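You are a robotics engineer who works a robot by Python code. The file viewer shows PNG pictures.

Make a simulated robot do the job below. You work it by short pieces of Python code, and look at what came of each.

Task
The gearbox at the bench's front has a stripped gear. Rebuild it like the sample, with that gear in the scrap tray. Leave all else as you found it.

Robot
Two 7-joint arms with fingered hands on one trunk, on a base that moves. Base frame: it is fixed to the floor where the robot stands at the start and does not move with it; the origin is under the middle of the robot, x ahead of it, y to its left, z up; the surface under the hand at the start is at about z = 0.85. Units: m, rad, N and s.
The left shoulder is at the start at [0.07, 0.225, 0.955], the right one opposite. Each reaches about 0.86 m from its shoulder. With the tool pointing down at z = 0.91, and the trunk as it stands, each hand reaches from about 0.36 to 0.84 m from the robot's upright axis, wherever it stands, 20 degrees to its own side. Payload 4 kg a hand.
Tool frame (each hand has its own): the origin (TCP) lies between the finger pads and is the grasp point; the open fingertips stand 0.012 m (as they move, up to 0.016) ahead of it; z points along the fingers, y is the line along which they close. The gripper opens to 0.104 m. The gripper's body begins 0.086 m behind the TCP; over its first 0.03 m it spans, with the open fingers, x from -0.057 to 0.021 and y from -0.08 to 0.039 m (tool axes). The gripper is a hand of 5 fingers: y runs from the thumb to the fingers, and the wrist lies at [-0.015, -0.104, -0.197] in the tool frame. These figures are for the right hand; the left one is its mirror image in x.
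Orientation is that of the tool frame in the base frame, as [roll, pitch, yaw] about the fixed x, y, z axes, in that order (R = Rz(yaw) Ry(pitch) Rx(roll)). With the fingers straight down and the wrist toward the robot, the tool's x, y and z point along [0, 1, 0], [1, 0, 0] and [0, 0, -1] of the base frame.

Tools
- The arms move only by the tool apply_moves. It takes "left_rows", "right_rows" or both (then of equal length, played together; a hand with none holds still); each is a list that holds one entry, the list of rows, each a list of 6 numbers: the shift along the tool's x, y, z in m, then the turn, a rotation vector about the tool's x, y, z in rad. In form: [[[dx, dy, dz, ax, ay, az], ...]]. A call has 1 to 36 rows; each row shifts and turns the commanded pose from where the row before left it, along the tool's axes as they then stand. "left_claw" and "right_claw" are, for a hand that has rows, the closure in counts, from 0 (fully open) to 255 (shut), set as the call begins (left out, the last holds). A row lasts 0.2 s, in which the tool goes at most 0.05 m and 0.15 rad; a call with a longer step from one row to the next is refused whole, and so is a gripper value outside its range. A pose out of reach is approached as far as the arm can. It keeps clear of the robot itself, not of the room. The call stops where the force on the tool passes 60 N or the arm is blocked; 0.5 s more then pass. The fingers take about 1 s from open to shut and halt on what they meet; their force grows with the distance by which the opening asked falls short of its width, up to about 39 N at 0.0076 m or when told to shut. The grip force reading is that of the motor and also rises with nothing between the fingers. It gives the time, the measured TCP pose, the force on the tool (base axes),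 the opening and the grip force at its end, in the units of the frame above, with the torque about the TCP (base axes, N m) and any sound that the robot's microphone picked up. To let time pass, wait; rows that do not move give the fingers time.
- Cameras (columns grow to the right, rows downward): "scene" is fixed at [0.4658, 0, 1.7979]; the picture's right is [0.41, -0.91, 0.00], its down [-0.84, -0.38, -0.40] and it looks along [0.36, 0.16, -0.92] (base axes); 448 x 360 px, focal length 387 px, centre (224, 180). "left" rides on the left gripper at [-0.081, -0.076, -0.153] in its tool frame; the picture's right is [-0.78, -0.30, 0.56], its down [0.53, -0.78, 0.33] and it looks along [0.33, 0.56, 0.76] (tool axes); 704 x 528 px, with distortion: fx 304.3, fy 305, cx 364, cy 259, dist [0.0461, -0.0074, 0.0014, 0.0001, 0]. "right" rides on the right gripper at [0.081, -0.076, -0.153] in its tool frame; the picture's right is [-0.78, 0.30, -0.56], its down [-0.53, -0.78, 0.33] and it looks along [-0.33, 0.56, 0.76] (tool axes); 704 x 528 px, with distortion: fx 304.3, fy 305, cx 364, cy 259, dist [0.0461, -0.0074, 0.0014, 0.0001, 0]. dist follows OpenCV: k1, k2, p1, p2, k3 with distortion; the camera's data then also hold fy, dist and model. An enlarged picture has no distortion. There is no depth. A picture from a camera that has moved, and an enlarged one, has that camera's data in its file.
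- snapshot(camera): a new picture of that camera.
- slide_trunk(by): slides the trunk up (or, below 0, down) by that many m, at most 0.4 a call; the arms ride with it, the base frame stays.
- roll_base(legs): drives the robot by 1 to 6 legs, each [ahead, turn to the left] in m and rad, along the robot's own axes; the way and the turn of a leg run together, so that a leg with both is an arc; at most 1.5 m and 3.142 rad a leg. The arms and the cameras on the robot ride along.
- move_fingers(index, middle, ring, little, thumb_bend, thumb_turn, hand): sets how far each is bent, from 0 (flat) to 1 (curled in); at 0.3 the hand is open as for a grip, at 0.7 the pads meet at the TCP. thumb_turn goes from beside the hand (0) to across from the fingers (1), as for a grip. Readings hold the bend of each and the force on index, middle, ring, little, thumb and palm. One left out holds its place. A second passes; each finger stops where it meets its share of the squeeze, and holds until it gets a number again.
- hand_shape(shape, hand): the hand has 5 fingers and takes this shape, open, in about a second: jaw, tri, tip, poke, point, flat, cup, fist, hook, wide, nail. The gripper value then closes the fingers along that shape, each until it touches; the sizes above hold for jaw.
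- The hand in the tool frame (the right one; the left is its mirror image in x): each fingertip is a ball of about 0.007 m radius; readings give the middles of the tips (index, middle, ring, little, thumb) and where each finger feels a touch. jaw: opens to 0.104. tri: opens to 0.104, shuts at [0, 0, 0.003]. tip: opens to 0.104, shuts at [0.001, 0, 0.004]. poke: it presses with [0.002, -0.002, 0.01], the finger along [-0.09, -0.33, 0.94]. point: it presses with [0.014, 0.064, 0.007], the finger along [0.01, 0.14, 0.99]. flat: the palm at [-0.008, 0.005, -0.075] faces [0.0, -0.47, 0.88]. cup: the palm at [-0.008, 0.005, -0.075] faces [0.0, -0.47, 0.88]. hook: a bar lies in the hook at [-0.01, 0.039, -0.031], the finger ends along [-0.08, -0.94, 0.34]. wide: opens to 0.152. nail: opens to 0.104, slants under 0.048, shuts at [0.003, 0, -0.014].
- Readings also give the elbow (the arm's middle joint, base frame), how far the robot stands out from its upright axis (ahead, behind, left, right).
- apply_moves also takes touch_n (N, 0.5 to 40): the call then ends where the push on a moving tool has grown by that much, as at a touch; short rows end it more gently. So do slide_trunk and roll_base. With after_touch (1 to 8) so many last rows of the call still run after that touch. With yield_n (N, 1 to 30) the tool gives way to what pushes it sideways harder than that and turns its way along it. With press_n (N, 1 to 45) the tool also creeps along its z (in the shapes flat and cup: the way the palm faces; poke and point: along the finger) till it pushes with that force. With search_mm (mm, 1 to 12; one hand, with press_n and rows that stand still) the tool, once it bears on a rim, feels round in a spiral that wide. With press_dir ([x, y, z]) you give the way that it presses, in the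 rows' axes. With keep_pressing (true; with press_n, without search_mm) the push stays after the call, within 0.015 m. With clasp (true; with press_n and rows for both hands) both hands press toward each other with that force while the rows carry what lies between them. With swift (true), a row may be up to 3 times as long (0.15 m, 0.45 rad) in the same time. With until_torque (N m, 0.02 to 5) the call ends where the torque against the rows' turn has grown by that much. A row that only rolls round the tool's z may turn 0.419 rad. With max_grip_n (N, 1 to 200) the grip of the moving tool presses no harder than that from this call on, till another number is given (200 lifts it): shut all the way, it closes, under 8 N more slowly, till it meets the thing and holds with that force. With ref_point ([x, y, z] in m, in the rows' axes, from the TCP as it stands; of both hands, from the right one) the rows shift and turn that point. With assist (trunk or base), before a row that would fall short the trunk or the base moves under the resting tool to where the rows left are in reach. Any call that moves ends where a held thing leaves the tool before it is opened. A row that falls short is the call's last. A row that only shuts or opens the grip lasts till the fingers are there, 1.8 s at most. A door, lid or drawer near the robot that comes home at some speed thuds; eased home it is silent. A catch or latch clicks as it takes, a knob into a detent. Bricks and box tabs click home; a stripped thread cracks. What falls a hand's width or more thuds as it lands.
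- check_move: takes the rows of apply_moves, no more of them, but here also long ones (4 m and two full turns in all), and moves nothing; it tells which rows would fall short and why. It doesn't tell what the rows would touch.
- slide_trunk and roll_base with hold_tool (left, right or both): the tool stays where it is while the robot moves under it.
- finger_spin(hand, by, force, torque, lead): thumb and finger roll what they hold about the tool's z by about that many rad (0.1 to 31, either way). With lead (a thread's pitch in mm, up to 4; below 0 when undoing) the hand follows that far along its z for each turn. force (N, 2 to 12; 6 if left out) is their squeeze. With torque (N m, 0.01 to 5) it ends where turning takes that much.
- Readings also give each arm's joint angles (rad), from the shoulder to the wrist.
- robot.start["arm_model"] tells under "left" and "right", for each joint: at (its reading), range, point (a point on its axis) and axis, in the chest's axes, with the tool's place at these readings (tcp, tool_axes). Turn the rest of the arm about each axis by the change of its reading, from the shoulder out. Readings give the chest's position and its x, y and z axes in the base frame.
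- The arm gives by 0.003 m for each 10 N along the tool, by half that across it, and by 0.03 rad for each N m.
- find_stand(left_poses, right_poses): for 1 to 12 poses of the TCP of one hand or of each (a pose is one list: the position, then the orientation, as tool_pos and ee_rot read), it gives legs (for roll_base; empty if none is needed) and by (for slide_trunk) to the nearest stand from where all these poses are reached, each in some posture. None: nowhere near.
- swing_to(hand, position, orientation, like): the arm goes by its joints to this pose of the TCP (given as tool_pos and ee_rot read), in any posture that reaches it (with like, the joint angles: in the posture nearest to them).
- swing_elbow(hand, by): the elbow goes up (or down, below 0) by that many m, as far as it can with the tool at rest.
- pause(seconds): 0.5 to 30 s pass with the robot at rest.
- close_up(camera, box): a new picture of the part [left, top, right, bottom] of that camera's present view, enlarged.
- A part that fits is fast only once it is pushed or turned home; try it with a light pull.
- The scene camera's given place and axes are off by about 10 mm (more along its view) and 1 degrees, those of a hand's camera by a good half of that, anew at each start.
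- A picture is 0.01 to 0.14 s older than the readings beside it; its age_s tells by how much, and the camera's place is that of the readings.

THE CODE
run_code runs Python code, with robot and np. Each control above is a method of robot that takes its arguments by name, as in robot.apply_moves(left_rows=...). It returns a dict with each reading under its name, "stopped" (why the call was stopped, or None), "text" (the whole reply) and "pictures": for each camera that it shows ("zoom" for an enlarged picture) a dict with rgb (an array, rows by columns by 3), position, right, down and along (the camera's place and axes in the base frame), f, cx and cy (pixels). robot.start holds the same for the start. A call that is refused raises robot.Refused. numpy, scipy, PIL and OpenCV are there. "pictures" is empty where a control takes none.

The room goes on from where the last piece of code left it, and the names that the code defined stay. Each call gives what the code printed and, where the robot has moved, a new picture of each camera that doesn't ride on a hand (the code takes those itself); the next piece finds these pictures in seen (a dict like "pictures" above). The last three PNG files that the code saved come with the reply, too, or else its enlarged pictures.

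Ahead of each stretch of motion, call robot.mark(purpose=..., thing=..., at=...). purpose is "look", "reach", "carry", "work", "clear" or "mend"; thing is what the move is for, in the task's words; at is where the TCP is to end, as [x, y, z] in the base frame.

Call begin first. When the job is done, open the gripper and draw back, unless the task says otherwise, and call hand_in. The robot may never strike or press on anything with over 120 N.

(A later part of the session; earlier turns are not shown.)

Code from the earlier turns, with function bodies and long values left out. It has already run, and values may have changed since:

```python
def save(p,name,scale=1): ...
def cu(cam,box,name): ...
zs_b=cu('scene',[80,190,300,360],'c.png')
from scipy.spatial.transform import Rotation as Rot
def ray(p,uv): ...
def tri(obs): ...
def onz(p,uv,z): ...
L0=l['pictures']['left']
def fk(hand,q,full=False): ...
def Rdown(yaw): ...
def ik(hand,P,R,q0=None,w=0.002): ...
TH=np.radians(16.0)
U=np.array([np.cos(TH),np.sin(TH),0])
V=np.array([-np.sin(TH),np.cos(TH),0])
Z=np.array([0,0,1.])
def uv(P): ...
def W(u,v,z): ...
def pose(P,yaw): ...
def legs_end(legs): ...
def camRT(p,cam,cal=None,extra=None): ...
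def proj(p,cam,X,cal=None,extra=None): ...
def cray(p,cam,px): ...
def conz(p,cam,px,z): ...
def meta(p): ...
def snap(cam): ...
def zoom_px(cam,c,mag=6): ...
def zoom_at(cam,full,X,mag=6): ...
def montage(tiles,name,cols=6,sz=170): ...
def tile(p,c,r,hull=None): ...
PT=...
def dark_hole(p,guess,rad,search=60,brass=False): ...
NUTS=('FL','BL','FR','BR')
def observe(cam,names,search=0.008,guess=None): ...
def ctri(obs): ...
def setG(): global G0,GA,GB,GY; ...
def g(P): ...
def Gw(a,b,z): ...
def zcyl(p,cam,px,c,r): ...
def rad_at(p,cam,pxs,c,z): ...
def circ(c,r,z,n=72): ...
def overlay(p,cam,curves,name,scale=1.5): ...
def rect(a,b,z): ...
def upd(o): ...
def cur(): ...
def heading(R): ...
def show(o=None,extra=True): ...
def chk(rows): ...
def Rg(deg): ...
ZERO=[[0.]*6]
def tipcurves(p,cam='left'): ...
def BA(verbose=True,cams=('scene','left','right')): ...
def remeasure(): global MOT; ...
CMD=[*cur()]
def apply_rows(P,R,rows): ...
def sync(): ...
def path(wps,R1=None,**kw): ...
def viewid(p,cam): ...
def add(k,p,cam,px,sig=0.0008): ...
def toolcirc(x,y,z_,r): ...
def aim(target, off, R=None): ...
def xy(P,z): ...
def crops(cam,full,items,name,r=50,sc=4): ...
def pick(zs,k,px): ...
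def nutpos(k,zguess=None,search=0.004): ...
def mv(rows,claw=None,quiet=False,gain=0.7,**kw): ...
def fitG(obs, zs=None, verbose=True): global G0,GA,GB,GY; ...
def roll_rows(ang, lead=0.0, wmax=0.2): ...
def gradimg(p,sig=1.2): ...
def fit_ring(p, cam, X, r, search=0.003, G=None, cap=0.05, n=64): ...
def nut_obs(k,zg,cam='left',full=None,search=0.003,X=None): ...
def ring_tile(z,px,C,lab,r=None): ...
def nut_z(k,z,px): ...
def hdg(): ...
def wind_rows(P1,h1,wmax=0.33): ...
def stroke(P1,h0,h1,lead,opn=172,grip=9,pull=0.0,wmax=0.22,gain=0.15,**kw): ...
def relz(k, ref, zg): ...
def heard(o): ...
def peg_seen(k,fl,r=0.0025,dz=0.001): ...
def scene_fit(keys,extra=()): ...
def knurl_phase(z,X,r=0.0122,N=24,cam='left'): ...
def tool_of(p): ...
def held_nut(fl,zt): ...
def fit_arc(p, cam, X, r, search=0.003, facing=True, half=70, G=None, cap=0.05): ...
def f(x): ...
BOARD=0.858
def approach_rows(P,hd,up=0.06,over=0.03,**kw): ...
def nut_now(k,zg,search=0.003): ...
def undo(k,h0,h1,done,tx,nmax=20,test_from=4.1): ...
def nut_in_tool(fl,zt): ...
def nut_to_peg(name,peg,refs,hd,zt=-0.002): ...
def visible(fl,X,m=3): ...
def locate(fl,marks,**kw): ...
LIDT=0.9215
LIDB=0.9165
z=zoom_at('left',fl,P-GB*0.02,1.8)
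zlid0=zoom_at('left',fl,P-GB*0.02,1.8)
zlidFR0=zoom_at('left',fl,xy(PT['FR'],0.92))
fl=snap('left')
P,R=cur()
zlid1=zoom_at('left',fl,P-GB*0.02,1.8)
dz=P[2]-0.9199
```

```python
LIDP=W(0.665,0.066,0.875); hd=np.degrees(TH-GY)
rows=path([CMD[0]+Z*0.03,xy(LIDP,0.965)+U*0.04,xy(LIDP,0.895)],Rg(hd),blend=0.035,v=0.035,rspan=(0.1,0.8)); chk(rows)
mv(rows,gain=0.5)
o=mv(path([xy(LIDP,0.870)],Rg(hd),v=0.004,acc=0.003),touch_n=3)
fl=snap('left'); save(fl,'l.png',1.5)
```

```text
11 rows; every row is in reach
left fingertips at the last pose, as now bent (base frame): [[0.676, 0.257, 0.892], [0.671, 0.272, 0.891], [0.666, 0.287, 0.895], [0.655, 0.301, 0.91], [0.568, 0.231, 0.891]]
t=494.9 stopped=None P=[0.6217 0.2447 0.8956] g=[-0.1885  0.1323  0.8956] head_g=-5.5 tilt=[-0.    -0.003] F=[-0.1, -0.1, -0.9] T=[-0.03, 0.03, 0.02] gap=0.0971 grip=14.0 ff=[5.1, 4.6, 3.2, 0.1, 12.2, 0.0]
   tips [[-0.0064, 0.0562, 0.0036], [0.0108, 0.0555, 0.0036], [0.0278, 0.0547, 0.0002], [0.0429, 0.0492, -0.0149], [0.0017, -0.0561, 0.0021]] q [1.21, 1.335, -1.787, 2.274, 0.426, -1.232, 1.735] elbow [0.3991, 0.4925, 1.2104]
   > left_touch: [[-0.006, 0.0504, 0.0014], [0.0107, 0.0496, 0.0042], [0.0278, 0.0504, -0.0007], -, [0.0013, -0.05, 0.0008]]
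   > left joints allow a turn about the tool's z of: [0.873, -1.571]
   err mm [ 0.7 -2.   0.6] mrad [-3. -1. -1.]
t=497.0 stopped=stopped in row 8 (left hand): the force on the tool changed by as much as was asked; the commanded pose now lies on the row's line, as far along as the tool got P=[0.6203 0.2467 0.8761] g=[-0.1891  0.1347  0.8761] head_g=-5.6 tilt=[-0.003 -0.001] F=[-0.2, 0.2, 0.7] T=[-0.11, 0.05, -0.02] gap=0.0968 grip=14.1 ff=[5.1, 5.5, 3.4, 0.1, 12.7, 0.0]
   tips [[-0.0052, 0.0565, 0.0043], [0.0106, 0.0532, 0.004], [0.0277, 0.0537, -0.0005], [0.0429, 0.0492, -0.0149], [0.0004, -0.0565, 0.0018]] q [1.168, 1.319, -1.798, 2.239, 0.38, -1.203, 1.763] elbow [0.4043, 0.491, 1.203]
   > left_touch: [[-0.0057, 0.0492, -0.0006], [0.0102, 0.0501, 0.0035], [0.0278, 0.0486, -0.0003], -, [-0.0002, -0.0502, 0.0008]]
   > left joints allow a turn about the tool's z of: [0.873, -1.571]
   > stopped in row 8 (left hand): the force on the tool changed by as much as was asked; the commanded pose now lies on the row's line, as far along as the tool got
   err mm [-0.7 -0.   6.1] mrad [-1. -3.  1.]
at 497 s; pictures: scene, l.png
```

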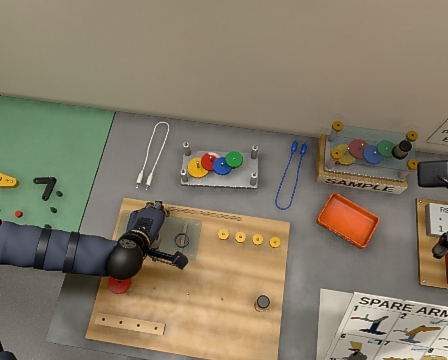

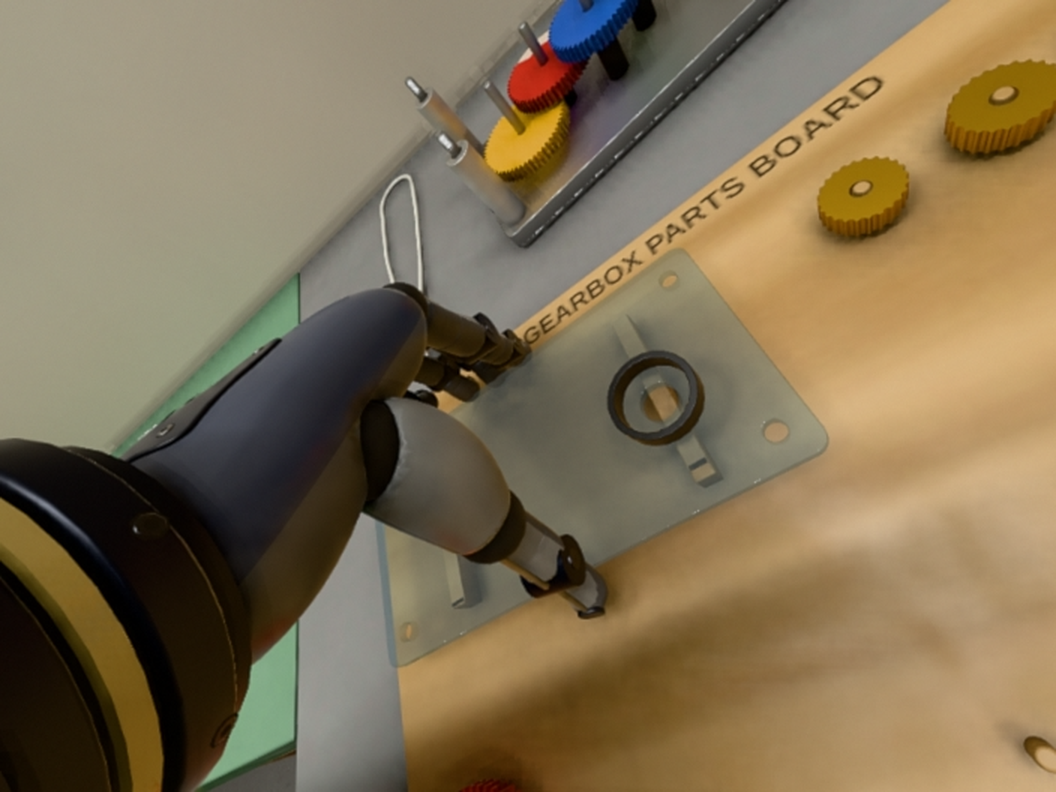

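```python
LID_REST=cur()
fs=snap('scene'); zsL=zoom_at('scene',fs,Gw(0,0.05,0.91),6); zsR=zoom_at('scene',fs,Gw(0,-0.05,0.91),6)
SL={'y':(-0.0082,0.0547),'r':(0.0066,0.0225),'b':(-0.009,-0.0075),'g':(0.006,-0.0358)}; SHZ=0.914
cv=[circ(PT[k],.0075,LIDB) for k in NUTS]+[circ(PT[k],.0018,0.929) for k in NUTS]+[circ(Gw(*SL[k],0),.0016,SHZ) for k in SL]
overlay(zsL,'scene',cv,'a.png',2); overlay(zsR,'scene',cv,'c.png',2)
zside=zoom_px('left',(385,60),4.4); save(zside,'b.png',1.5)
```

```text
at 497 s; pictures: a.png, c.png, b.png
```

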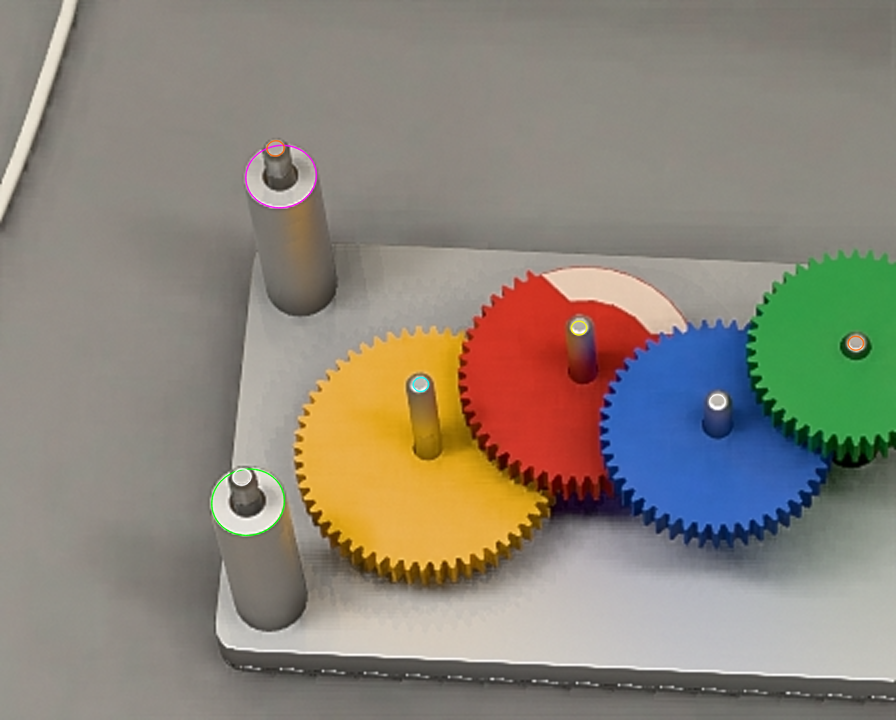

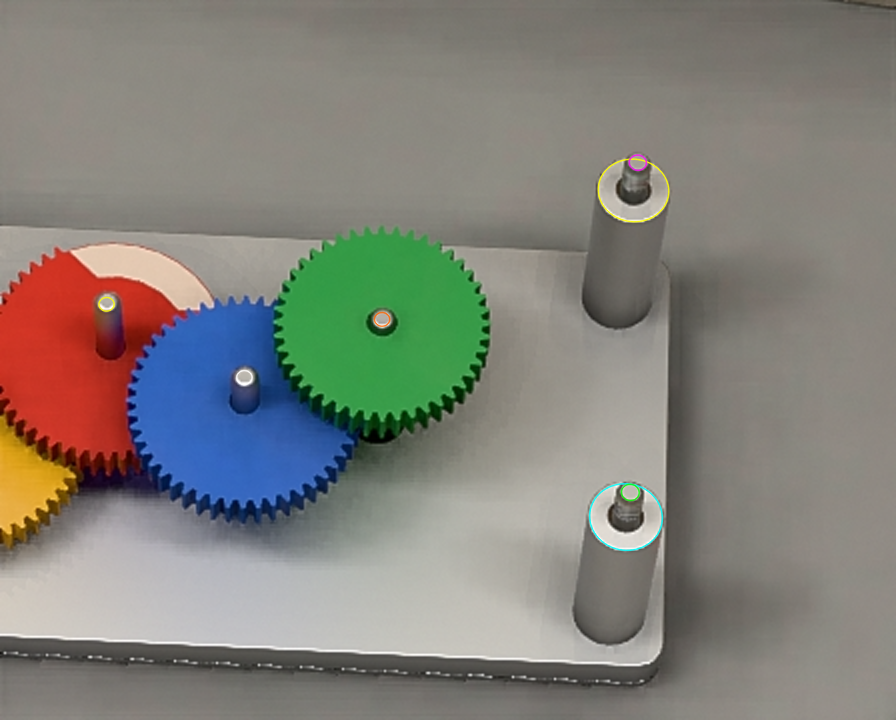

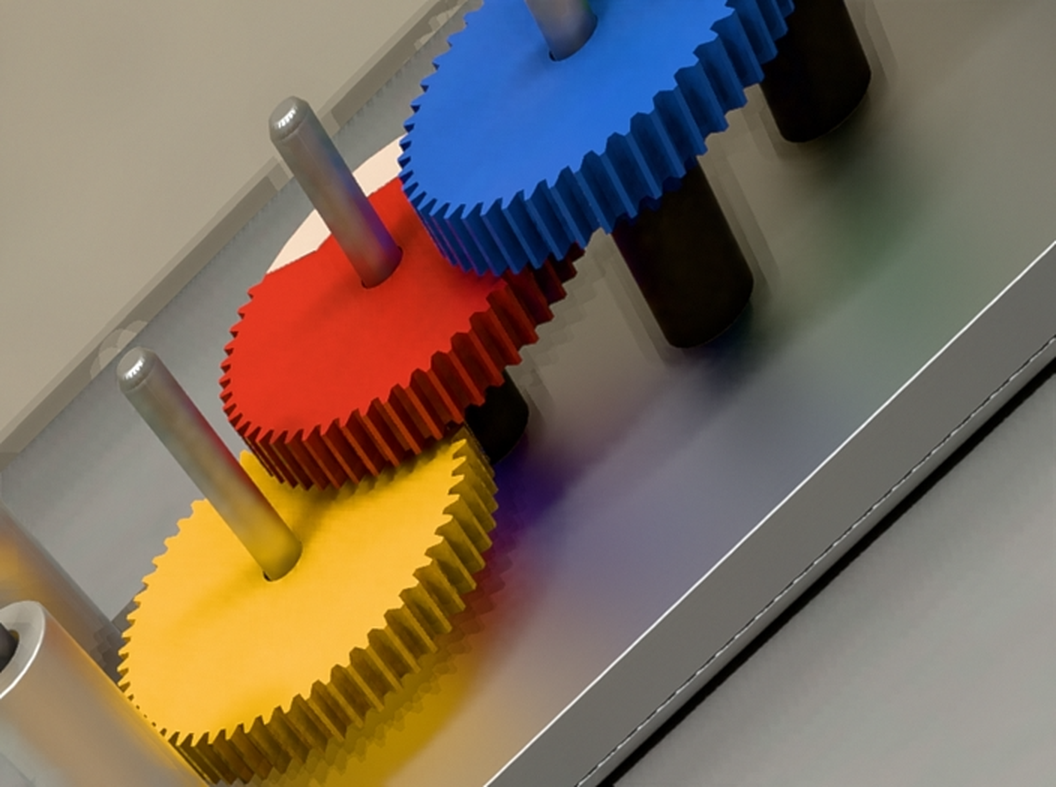

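```python
zs_ref=(zsL,zsR)
GT={'y':0.881,'r':0.891,'b':0.901,'g':0.911}; GR={'y':0.030,'r':0.0275,'b':0.0255,'g':0.0233}
def shaft(k,z=SHZ): return Gw(*SL[k],z)
robot.mark(purpose='clear',thing='cover',at=(CMD[0]+Z*0.04).tolist())
mv(ZERO,claw=52,quiet=True,gain=0.2)
fl=snap('left'); zlid_rest=zoom_at('left',fl,cur()[0]-V*0.06,2.5); save(zlid_rest,'a.png')
robot.mark(purpose='reach',thing='green gear',at=shaft('g',0.911).tolist())
mv(approach_rows(shaft('g',0.957),8,up=0.085,over=0.015),gain=0.5)
upd(robot.hand_shape(shape='tri',hand='left')); show()
fl=snap('left'); z=zoom_at('left',fl,shaft('g',0.905),3.5)
overlay(z,'left',[circ(shaft(k),GR[k],GT[k]) for k in 'gbr']+[circ(shaft(k),.0016,SHZ) for k in 'gbr']+[circ(PT[k],.0075,LIDB) for k in('FR','BR')],'b.png')
```

```text
t=501.3 stopped=None P=[0.8672 0.1579 0.9562] g=[ 0.008  -0.0386  0.9562] head_g=8.2 tilt=[0.004 0.003] F=[-0.1, -0.4, 0.2] T=[0.03, -0.02, 0.02] gap=0.1193 grip=0.0 ff=[0.0, 0.0, 0.0, 0.0, 0.0, 0.0]
   tips [[-0.0059, 0.0667, -0.0021], [0.0112, 0.0671, -0.0012], [0.0279, 0.0676, -0.005], [0.043, 0.0623, -0.0245], [-0.0005, -0.0688, -0.0034]] q [1.405, 0.67, -1.593, 1.333, 0.822, -1.332, 1.496] elbow [0.5505, 0.3358, 1.2014]
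   > left joints allow a turn about the tool's z of: [2.094, -1.222]
   err mm [ 2.9 -1.8 -0.8] mrad [ 1.  5. -3.]
t=502.2 stopped=None P=[0.8668 0.1578 0.9563] g=[ 0.0076 -0.0385  0.9563] head_g=8.2 tilt=[0.003 0.001] F=[-0.1, -0.7, 0.3] T=[-0.04, 0.02, 0.0] gap=0.0981 grip=0.1 ff=[0.0, 0.0, 0.0, 0.0, 0.0, 0.1]
   tips [[-0.0075, 0.0562, 0.0035], [0.0092, 0.059, 0.0038], [0.0241, -0.0071, -0.0531], [0.0374, -0.0089, -0.0551], [-0.0002, -0.0599, 0.0007]] q [1.405, 0.672, -1.593, 1.337, 0.82, -1.332, 1.499] elbow [0.5512, 0.3368, 1.2041]
at 502 s; pictures: scene, a.png, b.png
```

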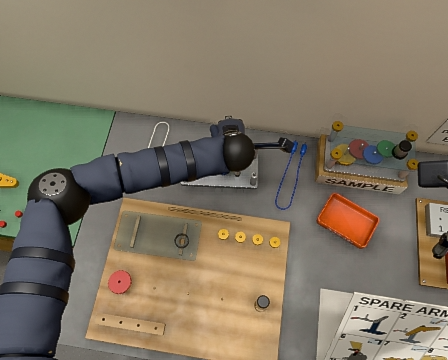

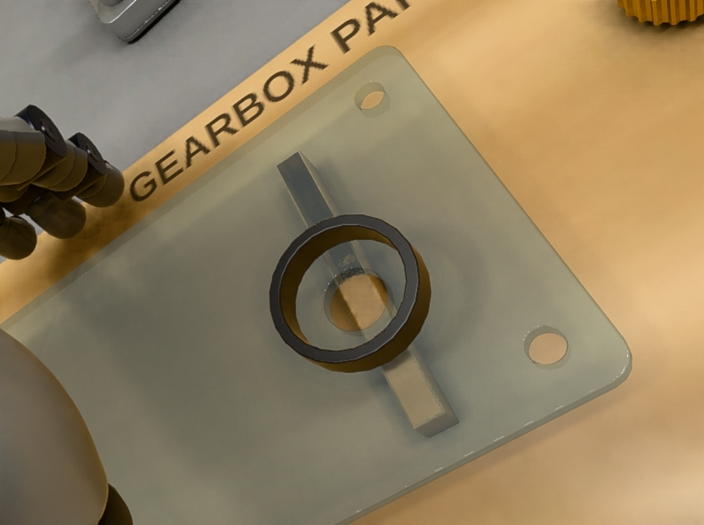

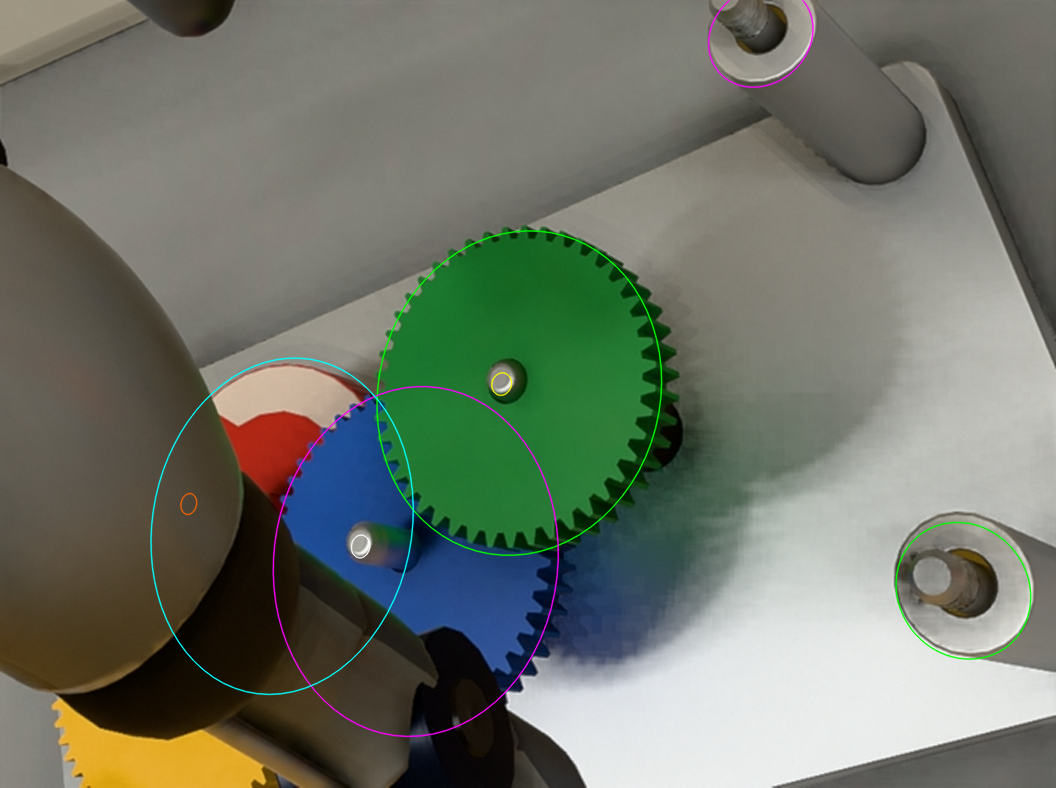

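```python
def settle(P,R,**kw): return mv(path([P],R,v=0.012,acc=0.006),**kw)
settle(shaft('g',0.9115),Rg(8),claw=108,gain=0.5)
mv(ZERO*3,claw=255,max_grip_n=10,gain=0)
fl=snap('left'); z=zoom_at('left',fl,shaft('g',0.908),3.5); overlay(z,'left',tipcurves(z)+[circ(shaft('g'),0.023,GT['g'])],'b.png')
```

```text
t=503.9 stopped=None P=[0.8637 0.1598 0.9105] g=[ 0.0055 -0.0355  0.9105] head_g=8.2 tilt=[0.003 0.001] F=[-0.3, 0.1, -0.8] T=[0.02, -0.01, -0.01] gap=0.0557 grip=0.0 ff=[0.0, 0.1, 0.0, 0.0, 0.0, 0.0]
   tips [[-0.0072, 0.0368, 0.0037], [0.0089, 0.0348, 0.0039], [0.0248, -0.0074, -0.0562], [0.0364, -0.0086, -0.0623], [0.0002, -0.034, 0.0032]] q [1.326, 0.654, -1.6, 1.299, 0.764, -1.267, 1.536] elbow [0.5506, 0.3323, 1.1779]
   > left joints allow a turn about the tool's z of: [1.92, -1.047]
   err mm [-0.6  0.1 -1. ] mrad [-1.  3. -3.]
t=506.0 stopped=None P=[0.8639 0.16   0.9102] g=[ 0.0057 -0.0354  0.9102] head_g=8.2 tilt=[0.003 0.001] F=[1.2, -0.2, -1.6] T=[0.04, 0.03, -0.04] gap=0.0371 grip=10.4 ff=[4.8, 3.8, 0.1, 0.1, 8.3, 0.0]
   tips [[-0.009, 0.0251, 0.0039], [0.0093, 0.0242, 0.0027], [0.0249, -0.0072, -0.0625], [0.0361, -0.0072, -0.0682], [-0.0004, -0.0269, 0.0031]] q [1.326, 0.654, -1.6, 1.297, 0.764, -1.267, 1.536] elbow [0.5506, 0.3323, 1.1779]
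   > left_mean force: [0.2, 0.09, 0.01]
   > left_touch: [[-0.007, 0.0192, 0.004], [0.0069, 0.0194, 0.003], -, -, [0.0001, -0.0219, 0.0035]]
   > left joints allow a turn about the tool's z of: [1.92, -1.047]
   err mm [-0.1  0.2 -0.8] mrad [-0.  2. -1.]
at 506 s; pictures: scene, b.png
```

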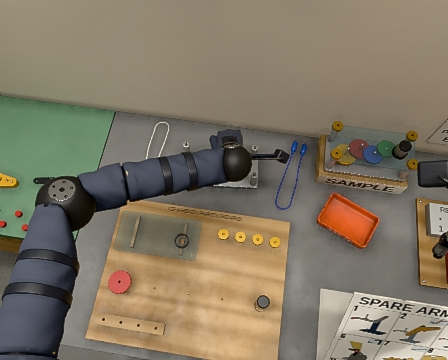

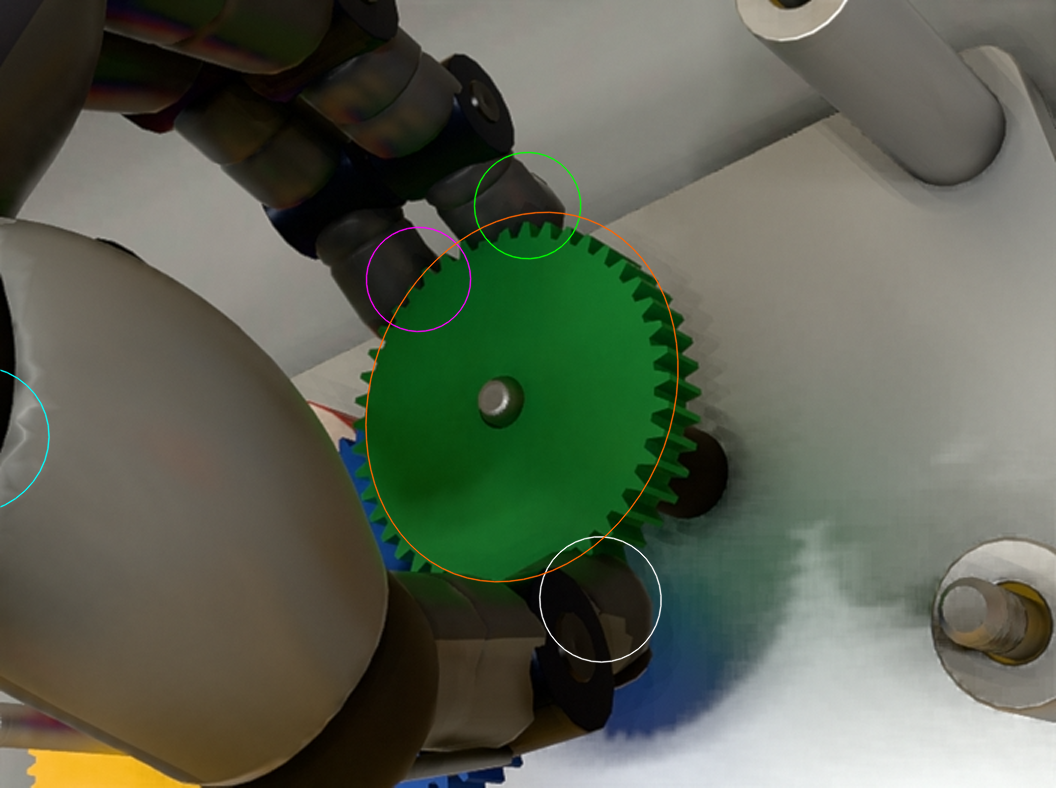

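```python
robot.mark(purpose='carry',thing='green gear',at=xy(PT['g3'],0.878).tolist())
o=mv(path([CMD[0]+Z*0.03],v=0.005,acc=0.003),touch_n=4,gain=0.3)
RB=0.0032
def held_gear(fl,zt,search=0.004):
    P,R=tool_of(fl); X=P+R@np.array([0,-0.001,zt]); z=zoom_at('left',fl,P-Z*0.004,4); px,sc,C=fit_ring(z,'left',X,RB,search); X=conz(z,'left',px,X[2])
    return X,R.T@(X-P),sc,z
fl=snap('left'); X,xt,sc,z=held_gear(fl,-0.0007); print(xt,sc); overlay(z,'left',[circ(X,RB,X[2]),circ(X,0.023,X[2]),circ(shaft('g'),0.0016,SHZ)],'b.png')
```

```text
t=507.9 stopped=None P=[0.8641 0.1598 0.9409] g=[ 0.0058 -0.0357  0.9409] head_g=8.2 tilt=[0.002 0.   ] F=[0.1, -0.4, 0.1] T=[0.0, 0.03, 0.0] gap=0.0367 grip=9.4 ff=[4.6, 3.6, 0.1, 0.1, 8.7, 0.1]
   tips [[-0.009, 0.0251, 0.0039], [0.0093, 0.0242, 0.0027], [0.0248, -0.0036, -0.0671], [0.0371, -0.0055, -0.0708], [-0.0004, -0.0269, 0.0031]] q [1.389, 0.675, -1.609, 1.339, 0.808, -1.309, 1.52] elbow [0.5517, 0.3412, 1.1953]
   > left_touch: [[-0.0069, 0.02, 0.0043], [0.0061, 0.0183, 0.0027], -, -, [0.0003, -0.0222, 0.0025]]
   > left joints allow a turn about the tool's z of: [2.094, -1.222]
   err mm [ 0.1  0.  -0.1] mrad [-0.  1. -1.]
[-0.0006  0.0005 -0.0007] 0.9999872298949741
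at 508 s; pictures: scene, b.png
```

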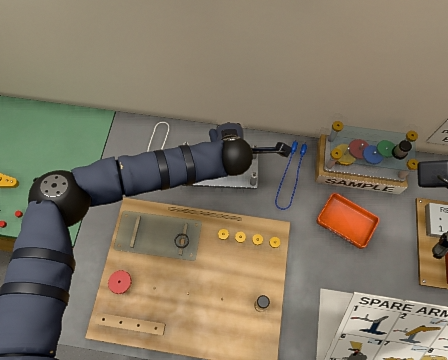

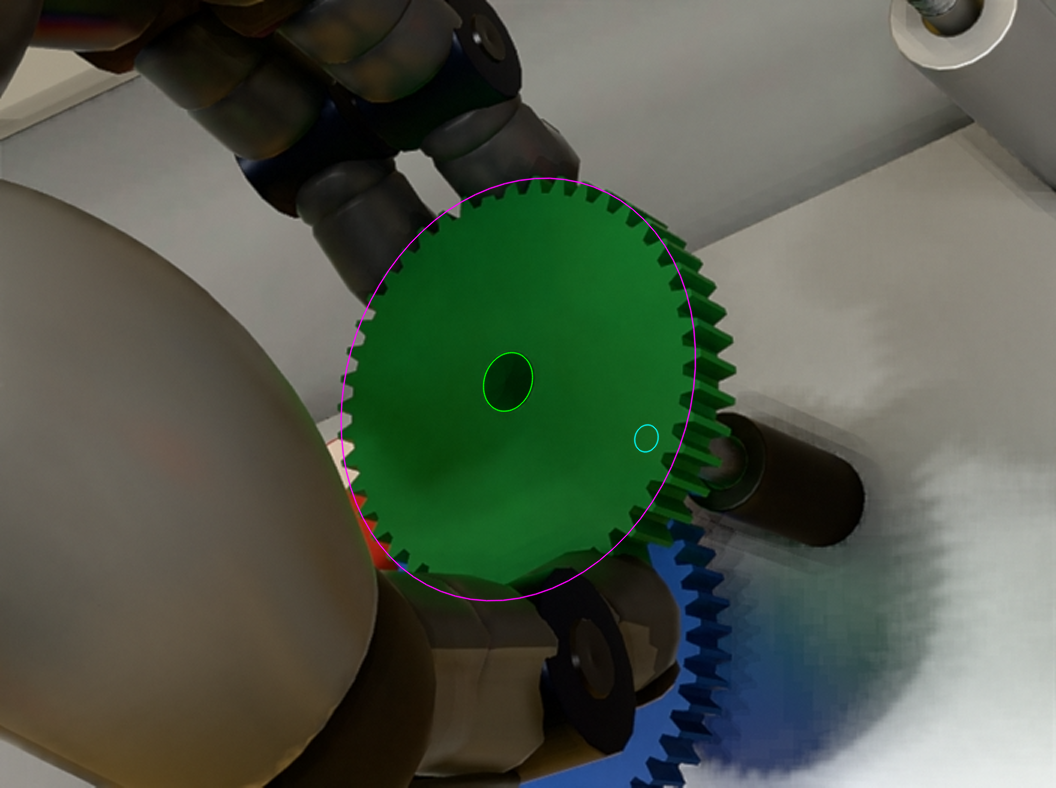

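```python
def best_pose(fl):
    Pp,Rp=tool_of(fl); Pm,Rm=cur(); return 0.5*(Pp+Pm),Rp@Rot.from_rotvec(0.5*Rot.from_matrix(Rp.T@Rm).as_rotvec()).as_matrix()
def gear_to_peg(peg,hd,zt,r):
    hov=xy(PT[peg],0.903); d=hov-CMD[0]; d[2]=0; d/=np.linalg.norm(d)
    rows=path([xy(CMD[0],0.975),xy(hov,0.96)-d*0.03,hov],Rg(hd),blend=0.035,v=0.04,w=0.145,rspan=(0.05,0.9)); c=robot.check_move(left_rows=[rows])['text']; print(c.split('\n')[0]); assert 'every row' in c
    mv(rows,gain=0.5)
    fl=snap('left'); X,xt,sc,z=held_gear(fl,zt); P,R=best_pose(fl); dP=PT[peg]-(P+R@(xt+[0,0,0.018])); dP[2]=0; print('in tool',xt,sc,'shift',dP)
    overlay(z,'left',[circ(X,RB,X[2]),circ(X,r,X[2]),circ(PT[peg],0.0025,BOARD)],'a.png',1)
    assert np.linalg.norm(dP)<0.005
    t0=CMD[0]+dP; z1=0.875+zt+(CMD[0][2]-P[2])
    o=mv(path([xy(t0,t0[2]-0.008),xy(t0,z1)],Rg(hd),v=0.004,acc=0.003,blend=0.004,rspan=(0,0.3))+ZERO*2,touch_n=2.5,gain=0.3)
    fl=snap('left'); P,R=cur(); z=zoom_at('left',fl,P-Z*0.004,4); save(z,'b.png'); return o
o=gear_to_peg('g3',-55,-0.0007,0.023)
```

```text
every row is in reach
t=510.9 stopped=None P=[0.5445 0.0501 0.9029] g=[-0.3317 -0.0204  0.9029] head_g=-54.9 tilt=[-0.001 -0.002] F=[0.8, 0.0, -0.8] T=[0.05, 0.02, -0.02] gap=0.0363 grip=9.7 ff=[5.2, 4.4, 0.0, 0.0, 9.0, 0.0]
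   tips [[-0.009, 0.0251, 0.0039], [0.0083, 0.0243, 0.0039], [0.0248, -0.0036, -0.0671], [0.0371, -0.0055, -0.0708], [-0.001, -0.0269, 0.0023]] q [1.19, 0.974, -1.805, 2.403, 0.374, -1.138, 1.309] elbow [0.4842, 0.4227, 1.1707]
   > left_touch: [[-0.0084, 0.0213, 0.0032], [0.006, 0.0197, 0.0037], -, -, [-0.0009, -0.0219, 0.0034]]
   > left joints allow a turn about the tool's z of: [0.873, -1.571]
   err mm [-2.6  2.  -0.1] mrad [-3.  0. -2.]
in tool [-0.0013  0.0007 -0.0007] 0.9999997040904686 shift [ 0.0019 -0.0009  0.    ]
t=513.1 stopped=None P=[0.5492 0.0485 0.8746] g=[-0.3279 -0.0236  0.8746] head_g=-55.3 tilt=[-0.001 -0.003] F=[-0.3, 0.6, -0.2] T=[-0.03, 0.0, -0.03] gap=0.0363 grip=9.9 ff=[5.3, 4.4, 0.0, 0.0, 9.1, 0.0]
   tips [[-0.009, 0.0251, 0.0039], [0.0083, 0.0243, 0.0039], [0.0248, -0.0036, -0.0671], [0.0371, -0.0055, -0.0708], [-0.001, -0.0269, 0.0023]] q [1.126, 0.956, -1.82, 2.335, 0.3, -1.086, 1.314] elbow [0.4835, 0.4171, 1.1585]
   > left_mean force: [0.2, 0.13, 0.09]
   > left_touch: [[-0.0078, 0.0207, 0.0042], [0.0063, 0.02, 0.0041], -, -, [-0.0011, -0.0218, 0.0024]]
   > left joints allow a turn about the tool's z of: [0.873, -1.745]
   err mm [1.5 0.3 0.1] mrad [-3.  1.  6.]
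at 513 s; pictures: scene, a.png, b.png
```

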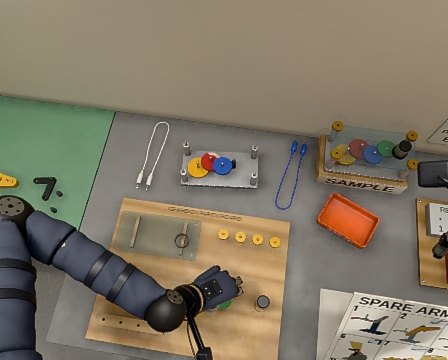

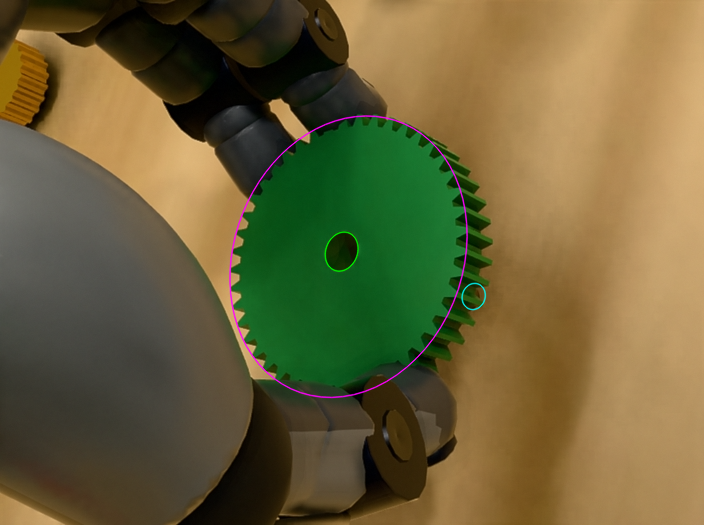

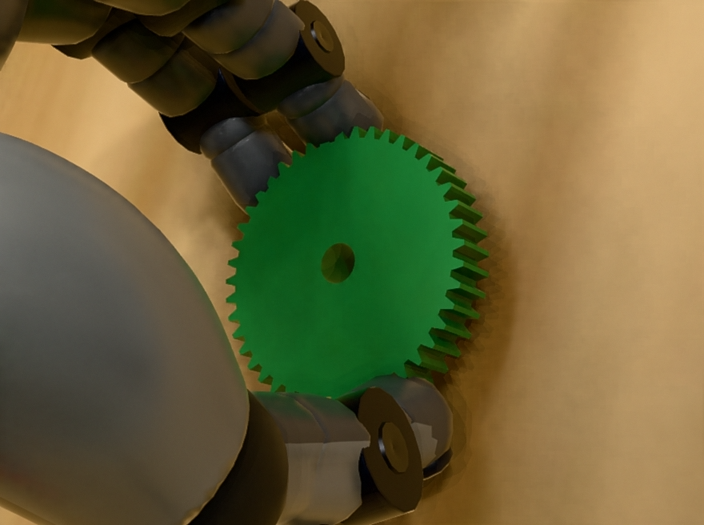

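```python
robot.mark(purpose='clear',thing='green gear',at=(CMD[0]+Z*0.04).tolist())
fl0=snap('left'); X0,xt0,sc,z=held_gear(fl0,-0.0007)
mv(ZERO,claw=95,quiet=True,gain=0.2)
fl=snap('left'); X,xt,sc,z=held_gear(fl,-0.0007); print('before',xt0,'after',xt,sc,cur()[0],tool_of(fl)[0]); save(z,'a.png')
fs=snap('scene'); zs=zoom_at('scene',fs,shaft('b',0.9),6); save(zs,'c.png',2)
robot.mark(purpose='reach',thing='blue gear',at=shaft('b',0.901).tolist())
mv(approach_rows(shaft('b',0.94),-15,up=0.085,over=0.03,w=0.145),claw=95,gain=0.5)
fl=snap('left'); z=zoom_at('left',fl,shaft('b',0.9),3.5)
overlay(z,'left',[circ(shaft(k),GR[k],GT[k]) for k in 'br']+[circ(shaft(k),.0016,SHZ) for k in 'gbr']+[circ(PT[k],.0075,LIDB) for k in('FR','BR')],'b.png')
```

```text
before [-0.0013  0.0008 -0.0007] after [-0.0015  0.0008 -0.0007] 0.9999853850129614 [0.5493 0.0484 0.8749] [0.5488 0.0505 0.874 ]
t=518.0 stopped=None P=[0.8399 0.1811 0.9395] g=[-0.0089 -0.007   0.9395] head_g=-15.2 tilt=[0.002 0.002] F=[0.1, 0.0, -0.1] T=[-0.04, -0.01, 0.0] gap=0.0649 grip=0.0 ff=[0.0, 0.0, 0.0, 0.0, 0.1, 0.0]
   tips [[-0.0092, 0.0389, 0.004], [0.0086, 0.039, 0.004], [0.0248, -0.0071, -0.0551], [0.0363, -0.0081, -0.0618], [0.0002, -0.0412, 0.0024]] q [1.386, 0.878, -1.63, 1.52, 0.859, -1.038, 1.171] elbow [0.5118, 0.3967, 1.2013]
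   > left joints allow a turn about the tool's z of: [1.92, -1.92]
   err mm [-0.1  0.6 -0.5] mrad [2. 2. 3.]
at 518 s; pictures: scene, a.png, c.png, b.png
```

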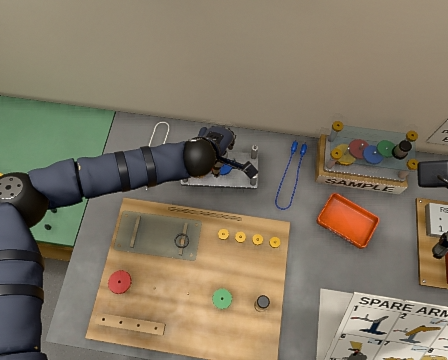

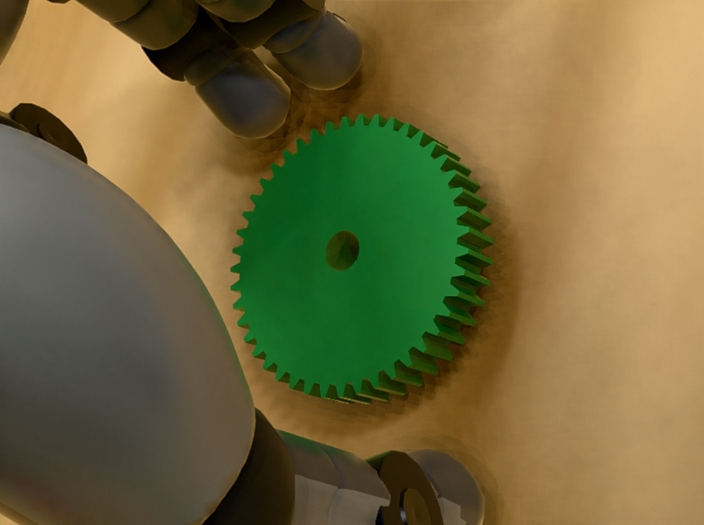

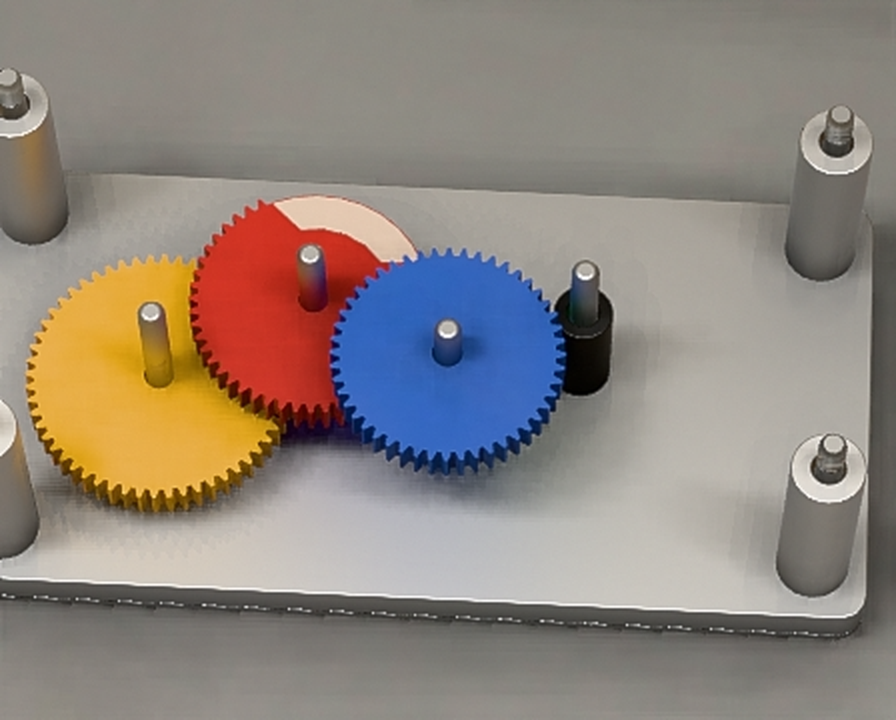

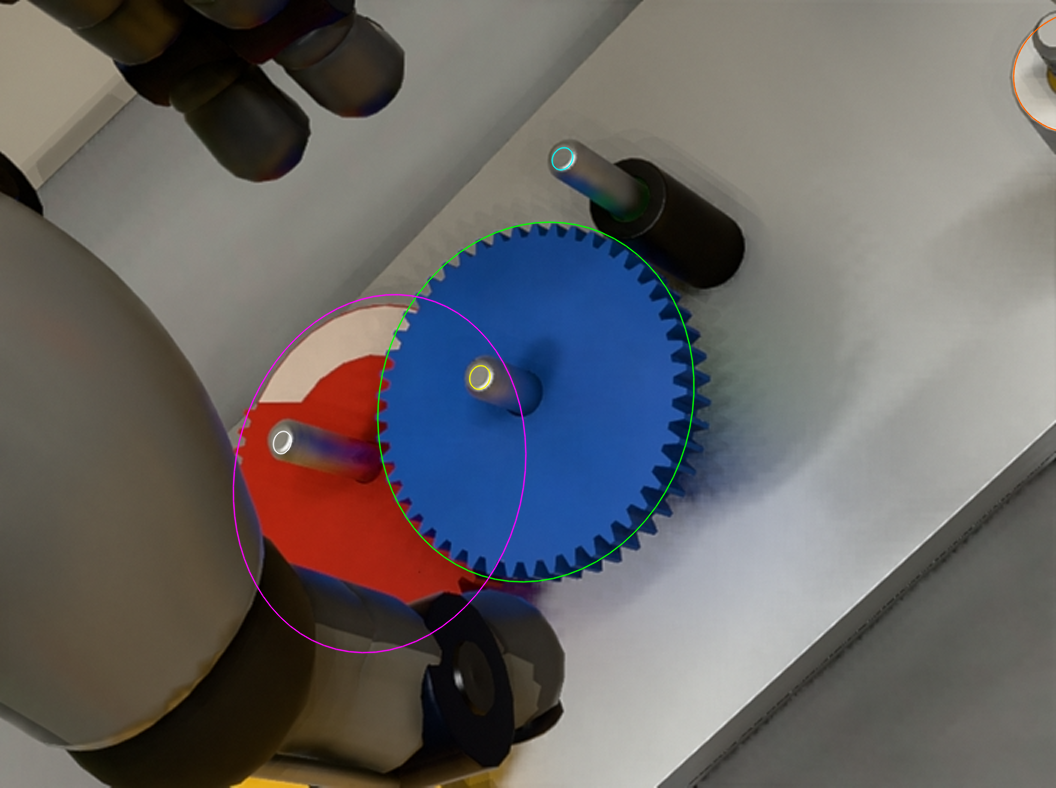

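```python
settle(shaft('b',0.9018),Rg(-15),gain=0.5)
o=mv(ZERO*3,claw=255,max_grip_n=10,gain=0); assert 0.036<o['left_finger_gap']<0.05
fl=snap('left'); P,R=best_pose(fl); zt=P[2]-GT['b']; print('zt',zt)
robot.mark(purpose='carry',thing='blue gear',at=xy(PT['g2'],0.876).tolist())
o=mv(path([CMD[0]+Z*0.038],v=0.005,acc=0.003),touch_n=4,gain=0.3); assert not o['stopped']
fl=snap('left'); X,xt,sc,z=held_gear(fl,zt); print(xt,sc); overlay(z,'left',[circ(X,RB,X[2]),circ(X,0.025,X[2])],'c.png',1)
assert sc>0.9
o=gear_to_peg('g2',-76,zt,0.025)
```

```text
t=519.4 stopped=None P=[0.8404 0.179  0.9   ] g=[-0.0092 -0.0091  0.9   ] head_g=-15.2 tilt=[0.002 0.002] F=[0.4, 0.5, 1.3] T=[0.0, 0.0, -0.03] gap=0.0649 grip=0.0 ff=[0.0, 0.0, 0.0, 0.0, 0.1, 0.0]
   tips [[-0.0092, 0.0389, 0.004], [0.0086, 0.039, 0.004], [0.0248, -0.0071, -0.0551], [0.0363, -0.0081, -0.0618], [0.0002, -0.0412, 0.0024]] q [1.311, 0.846, -1.637, 1.466, 0.799, -0.976, 1.206] elbow [0.5199, 0.3875, 1.1846]
   > left joints allow a turn about the tool's z of: [1.745, -1.745]
   err mm [ 0.4 -1.5 -1.8] mrad [2. 2. 3.]
t=521.3 stopped=None P=[0.8409 0.179  0.8995] g=[-0.0087 -0.0093  0.8995] head_g=-15.2 tilt=[0.002 0.002] F=[0.7, 0.6, -0.1] T=[0.03, -0.01, -0.01] gap=0.0403 grip=9.8 ff=[5.0, 5.7, 0.0, 0.1, 9.6, 0.1]
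   tips [[-0.009, 0.0253, 0.0042], [0.0085, 0.026, 0.0039], [0.025, -0.0072, -0.0608], [0.0354, -0.0081, -0.0673], [-0.0006, -0.0304, 0.003]] q [1.311, 0.846, -1.635, 1.464, 0.799, -0.974, 1.206] elbow [0.5199, 0.3875, 1.1846]
   > left_mean force: [0.44, -0.23, 0.06]
   > left_touch: [[-0.0061, 0.0201, 0.0044], [0.0072, 0.0219, 0.0041], -, -, [0.0002, -0.025, 0.0031]]
   > left joints allow a turn about the tool's z of: [1.745, -1.745]
   err mm [ 0.7 -0.8 -1.4] mrad [1. 1. 1.]
zt -0.001335724045358977
t=523.6 stopped=None P=[0.8411 0.181  0.9398] g=[-0.0078 -0.0075  0.9398] head_g=-15.1 tilt=[0.003 0.002] F=[0.3, 0.1, -1.0] T=[0.01, 0.01, 0.03] gap=0.0385 grip=10.1 ff=[4.7, 5.4, 0.0, 0.0, 9.9, 0.1]
   tips [[-0.009, 0.0253, 0.0042], [0.0085, 0.026, 0.0039], [0.0246, -0.0037, -0.0662], [0.0365, -0.0055, -0.0713], [-0.0006, -0.0304, 0.003]] q [1.391, 0.876, -1.635, 1.518, 0.862, -1.037, 1.171] elbow [0.5156, 0.3924, 1.2044]
   > left_touch: [[-0.0069, 0.0207, 0.0038], [0.0065, 0.0221, 0.0048], -, -, [0.0009, -0.0257, 0.0034]]
   > left joints allow a turn about the tool's z of: [1.92, -1.92]
   err mm [0.9 1.2 0.9] mrad [1. 2. 0.]
[ 0.0017 -0.0006 -0.0013] 0.9999996799394107
every row is in reach
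t=526.6 stopped=None P=[0.5246 0.1261 0.9038] g=[-0.3224  0.0576  0.9038] head_g=-75.8 tilt=[-0.007  0.002] F=[0.8, 0.6, -0.4] T=[0.0, 0.01, 0.0] gap=0.0385 grip=9.8 ff=[4.6, 5.6, 0.1, 0.0, 9.8, 0.0]
   tips [[-0.009, 0.0253, 0.0042], [0.0085, 0.026, 0.0039], [0.0246, -0.0037, -0.0662], [0.0365, -0.0055, -0.0713], [-0.0006, -0.0304, 0.003]] q [1.127, 1.365, -1.751, 2.405, 0.679, -0.656, 0.588] elbow [0.3866, 0.4984, 1.2092]
   > left_touch: [[-0.0069, 0.0202, 0.0041], [0.0067, 0.022, 0.0038], -, -, [0.0019, -0.0245, 0.0033]]
   > left joints allow a turn about the tool's z of: [4.189, -0.349]
   err mm [-0.9  0.9  0.8] mrad [-5. -6. -3.]
in tool [ 0.0018 -0.0006 -0.0013] 0.9999988978782374 shift [-0.0005 -0.0023  0.    ]
t=529.2 stopped=stopped in row 10 (left hand): the force on the tool changed by as much as was asked; the commanded pose now lies on the row's line, as far along as the tool got P=[0.5251 0.1215 0.8743] g=[-0.3236  0.0531  0.8743] head_g=-75.8 tilt=[-0.004 -0.005] F=[-0.4, 0.1, 0.8] T=[0.01, 0.01, -0.02] gap=0.0389 grip=10.1 ff=[5.1, 5.5, 0.0, 0.0, 10.0, 0.1]
   tips [[-0.009, 0.0253, 0.0042], [0.0083, 0.0259, 0.0038], [0.0246, -0.0037, -0.0662], [0.0365, -0.0055, -0.0713], [0.0008, -0.0299, 0.0036]] q [1.15, 1.311, -1.857, 2.358, 0.538, -0.623, 0.693] elbow [0.3991, 0.489, 1.1972]
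   > left_touch: [[-0.0072, 0.0203, 0.0039], [0.0073, 0.0216, 0.0035], -, -, [0.0023, -0.0248, 0.0023]]
   > left joints allow a turn about the tool's z of: [0.349, -2.094]
   > stopped in row 10 (left hand): the force on the tool changed by as much as was asked; the commanded pose now lies on the row's line, as far along as the tool got
   err mm [ 0.5 -1.9  0.5] mrad [-7.  2. -4.]
at 529 s; pictures: scene, c.png, a.png, b.png
```

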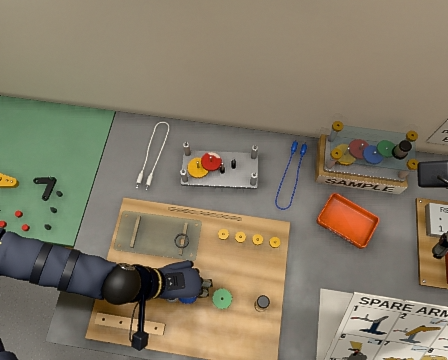

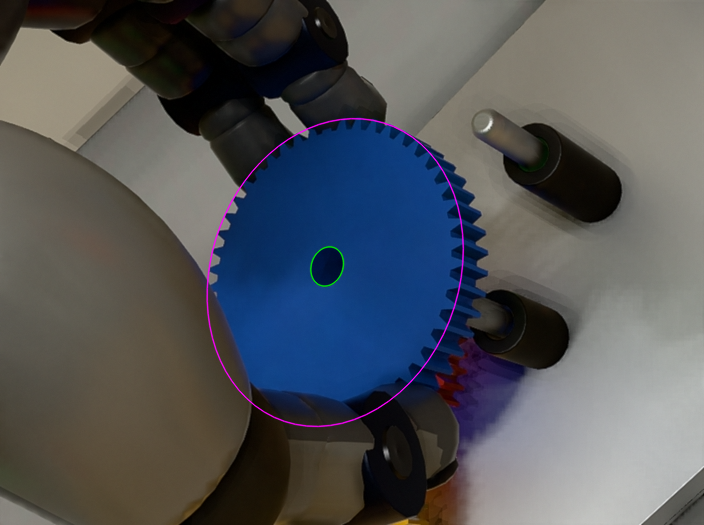

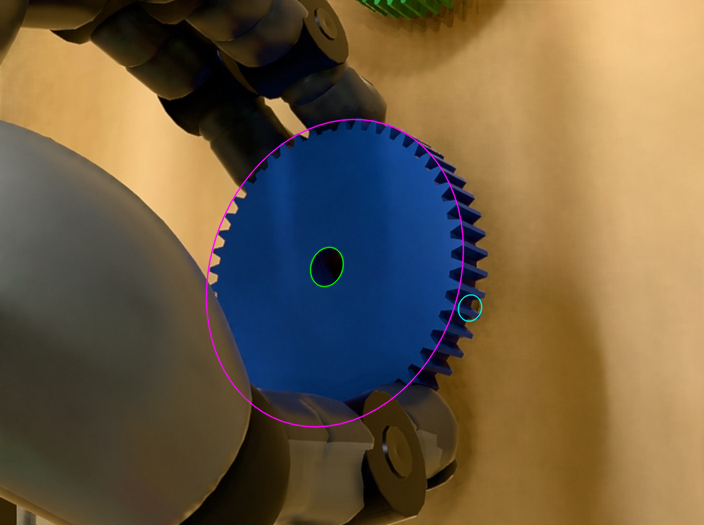

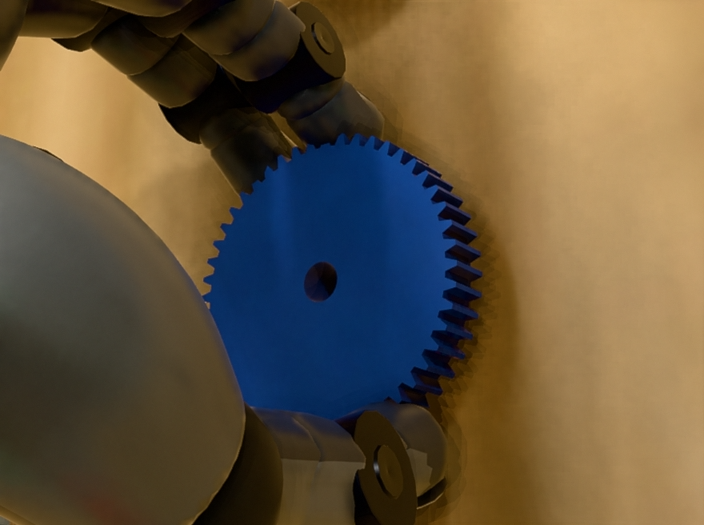

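```python
robot.mark(purpose='clear',thing='blue gear',at=(CMD[0]+Z*0.04).tolist())
mv(ZERO,claw=88,quiet=True,gain=0.2)
fs=snap('scene'); ztray=zoom_px('scene',(348,221),5); save(ztray,'c.png',2)
fr=snap('right'); ztrayR=zoom_px('right',(211,296),5); save(ztrayR,'a.png')
robot.mark(purpose='reach',thing='stripped gear',at=shaft('r',0.891).tolist())
mv(approach_rows(shaft('r',0.935),5,up=0.085,over=0.035,w=0.145),claw=88,gain=0.5)
fl=snap('left'); z=zoom_at('left',fl,shaft('r',0.89),3.5)
overlay(z,'left',[circ(shaft(k),GR[k],GT[k]) for k in 'ry']+[circ(shaft(k),.0016,SHZ) for k in 'gbr'],'b.png')
```

```text
t=534.2 stopped=None P=[0.8429 0.2147 0.9326] g=[0.0063 0.0232 0.9326] head_g=5.0 tilt=[0.002 0.003] F=[0.0, -0.4, 0.1] T=[0.01, -0.03, 0.01] gap=0.0683 grip=0.0 ff=[0.0, 0.0, 0.0, 0.1, 0.1, 0.0]
   tips [[-0.0087, 0.0405, 0.0037], [0.0083, 0.0408, 0.0039], [0.0251, -0.0066, -0.0546], [0.036, -0.0079, -0.0618], [0.0, -0.0426, 0.0032]] q [1.356, 0.85, -1.599, 1.47, 0.791, -1.234, 1.456] elbow [0.5195, 0.3893, 1.1945]
   > left joints allow a turn about the tool's z of: [2.094, -1.571]
   err mm [-0.6  0.5 -2.4] mrad [2. 3. 1.]
at 534 s; pictures: scene, c.png, a.png, b.png
```

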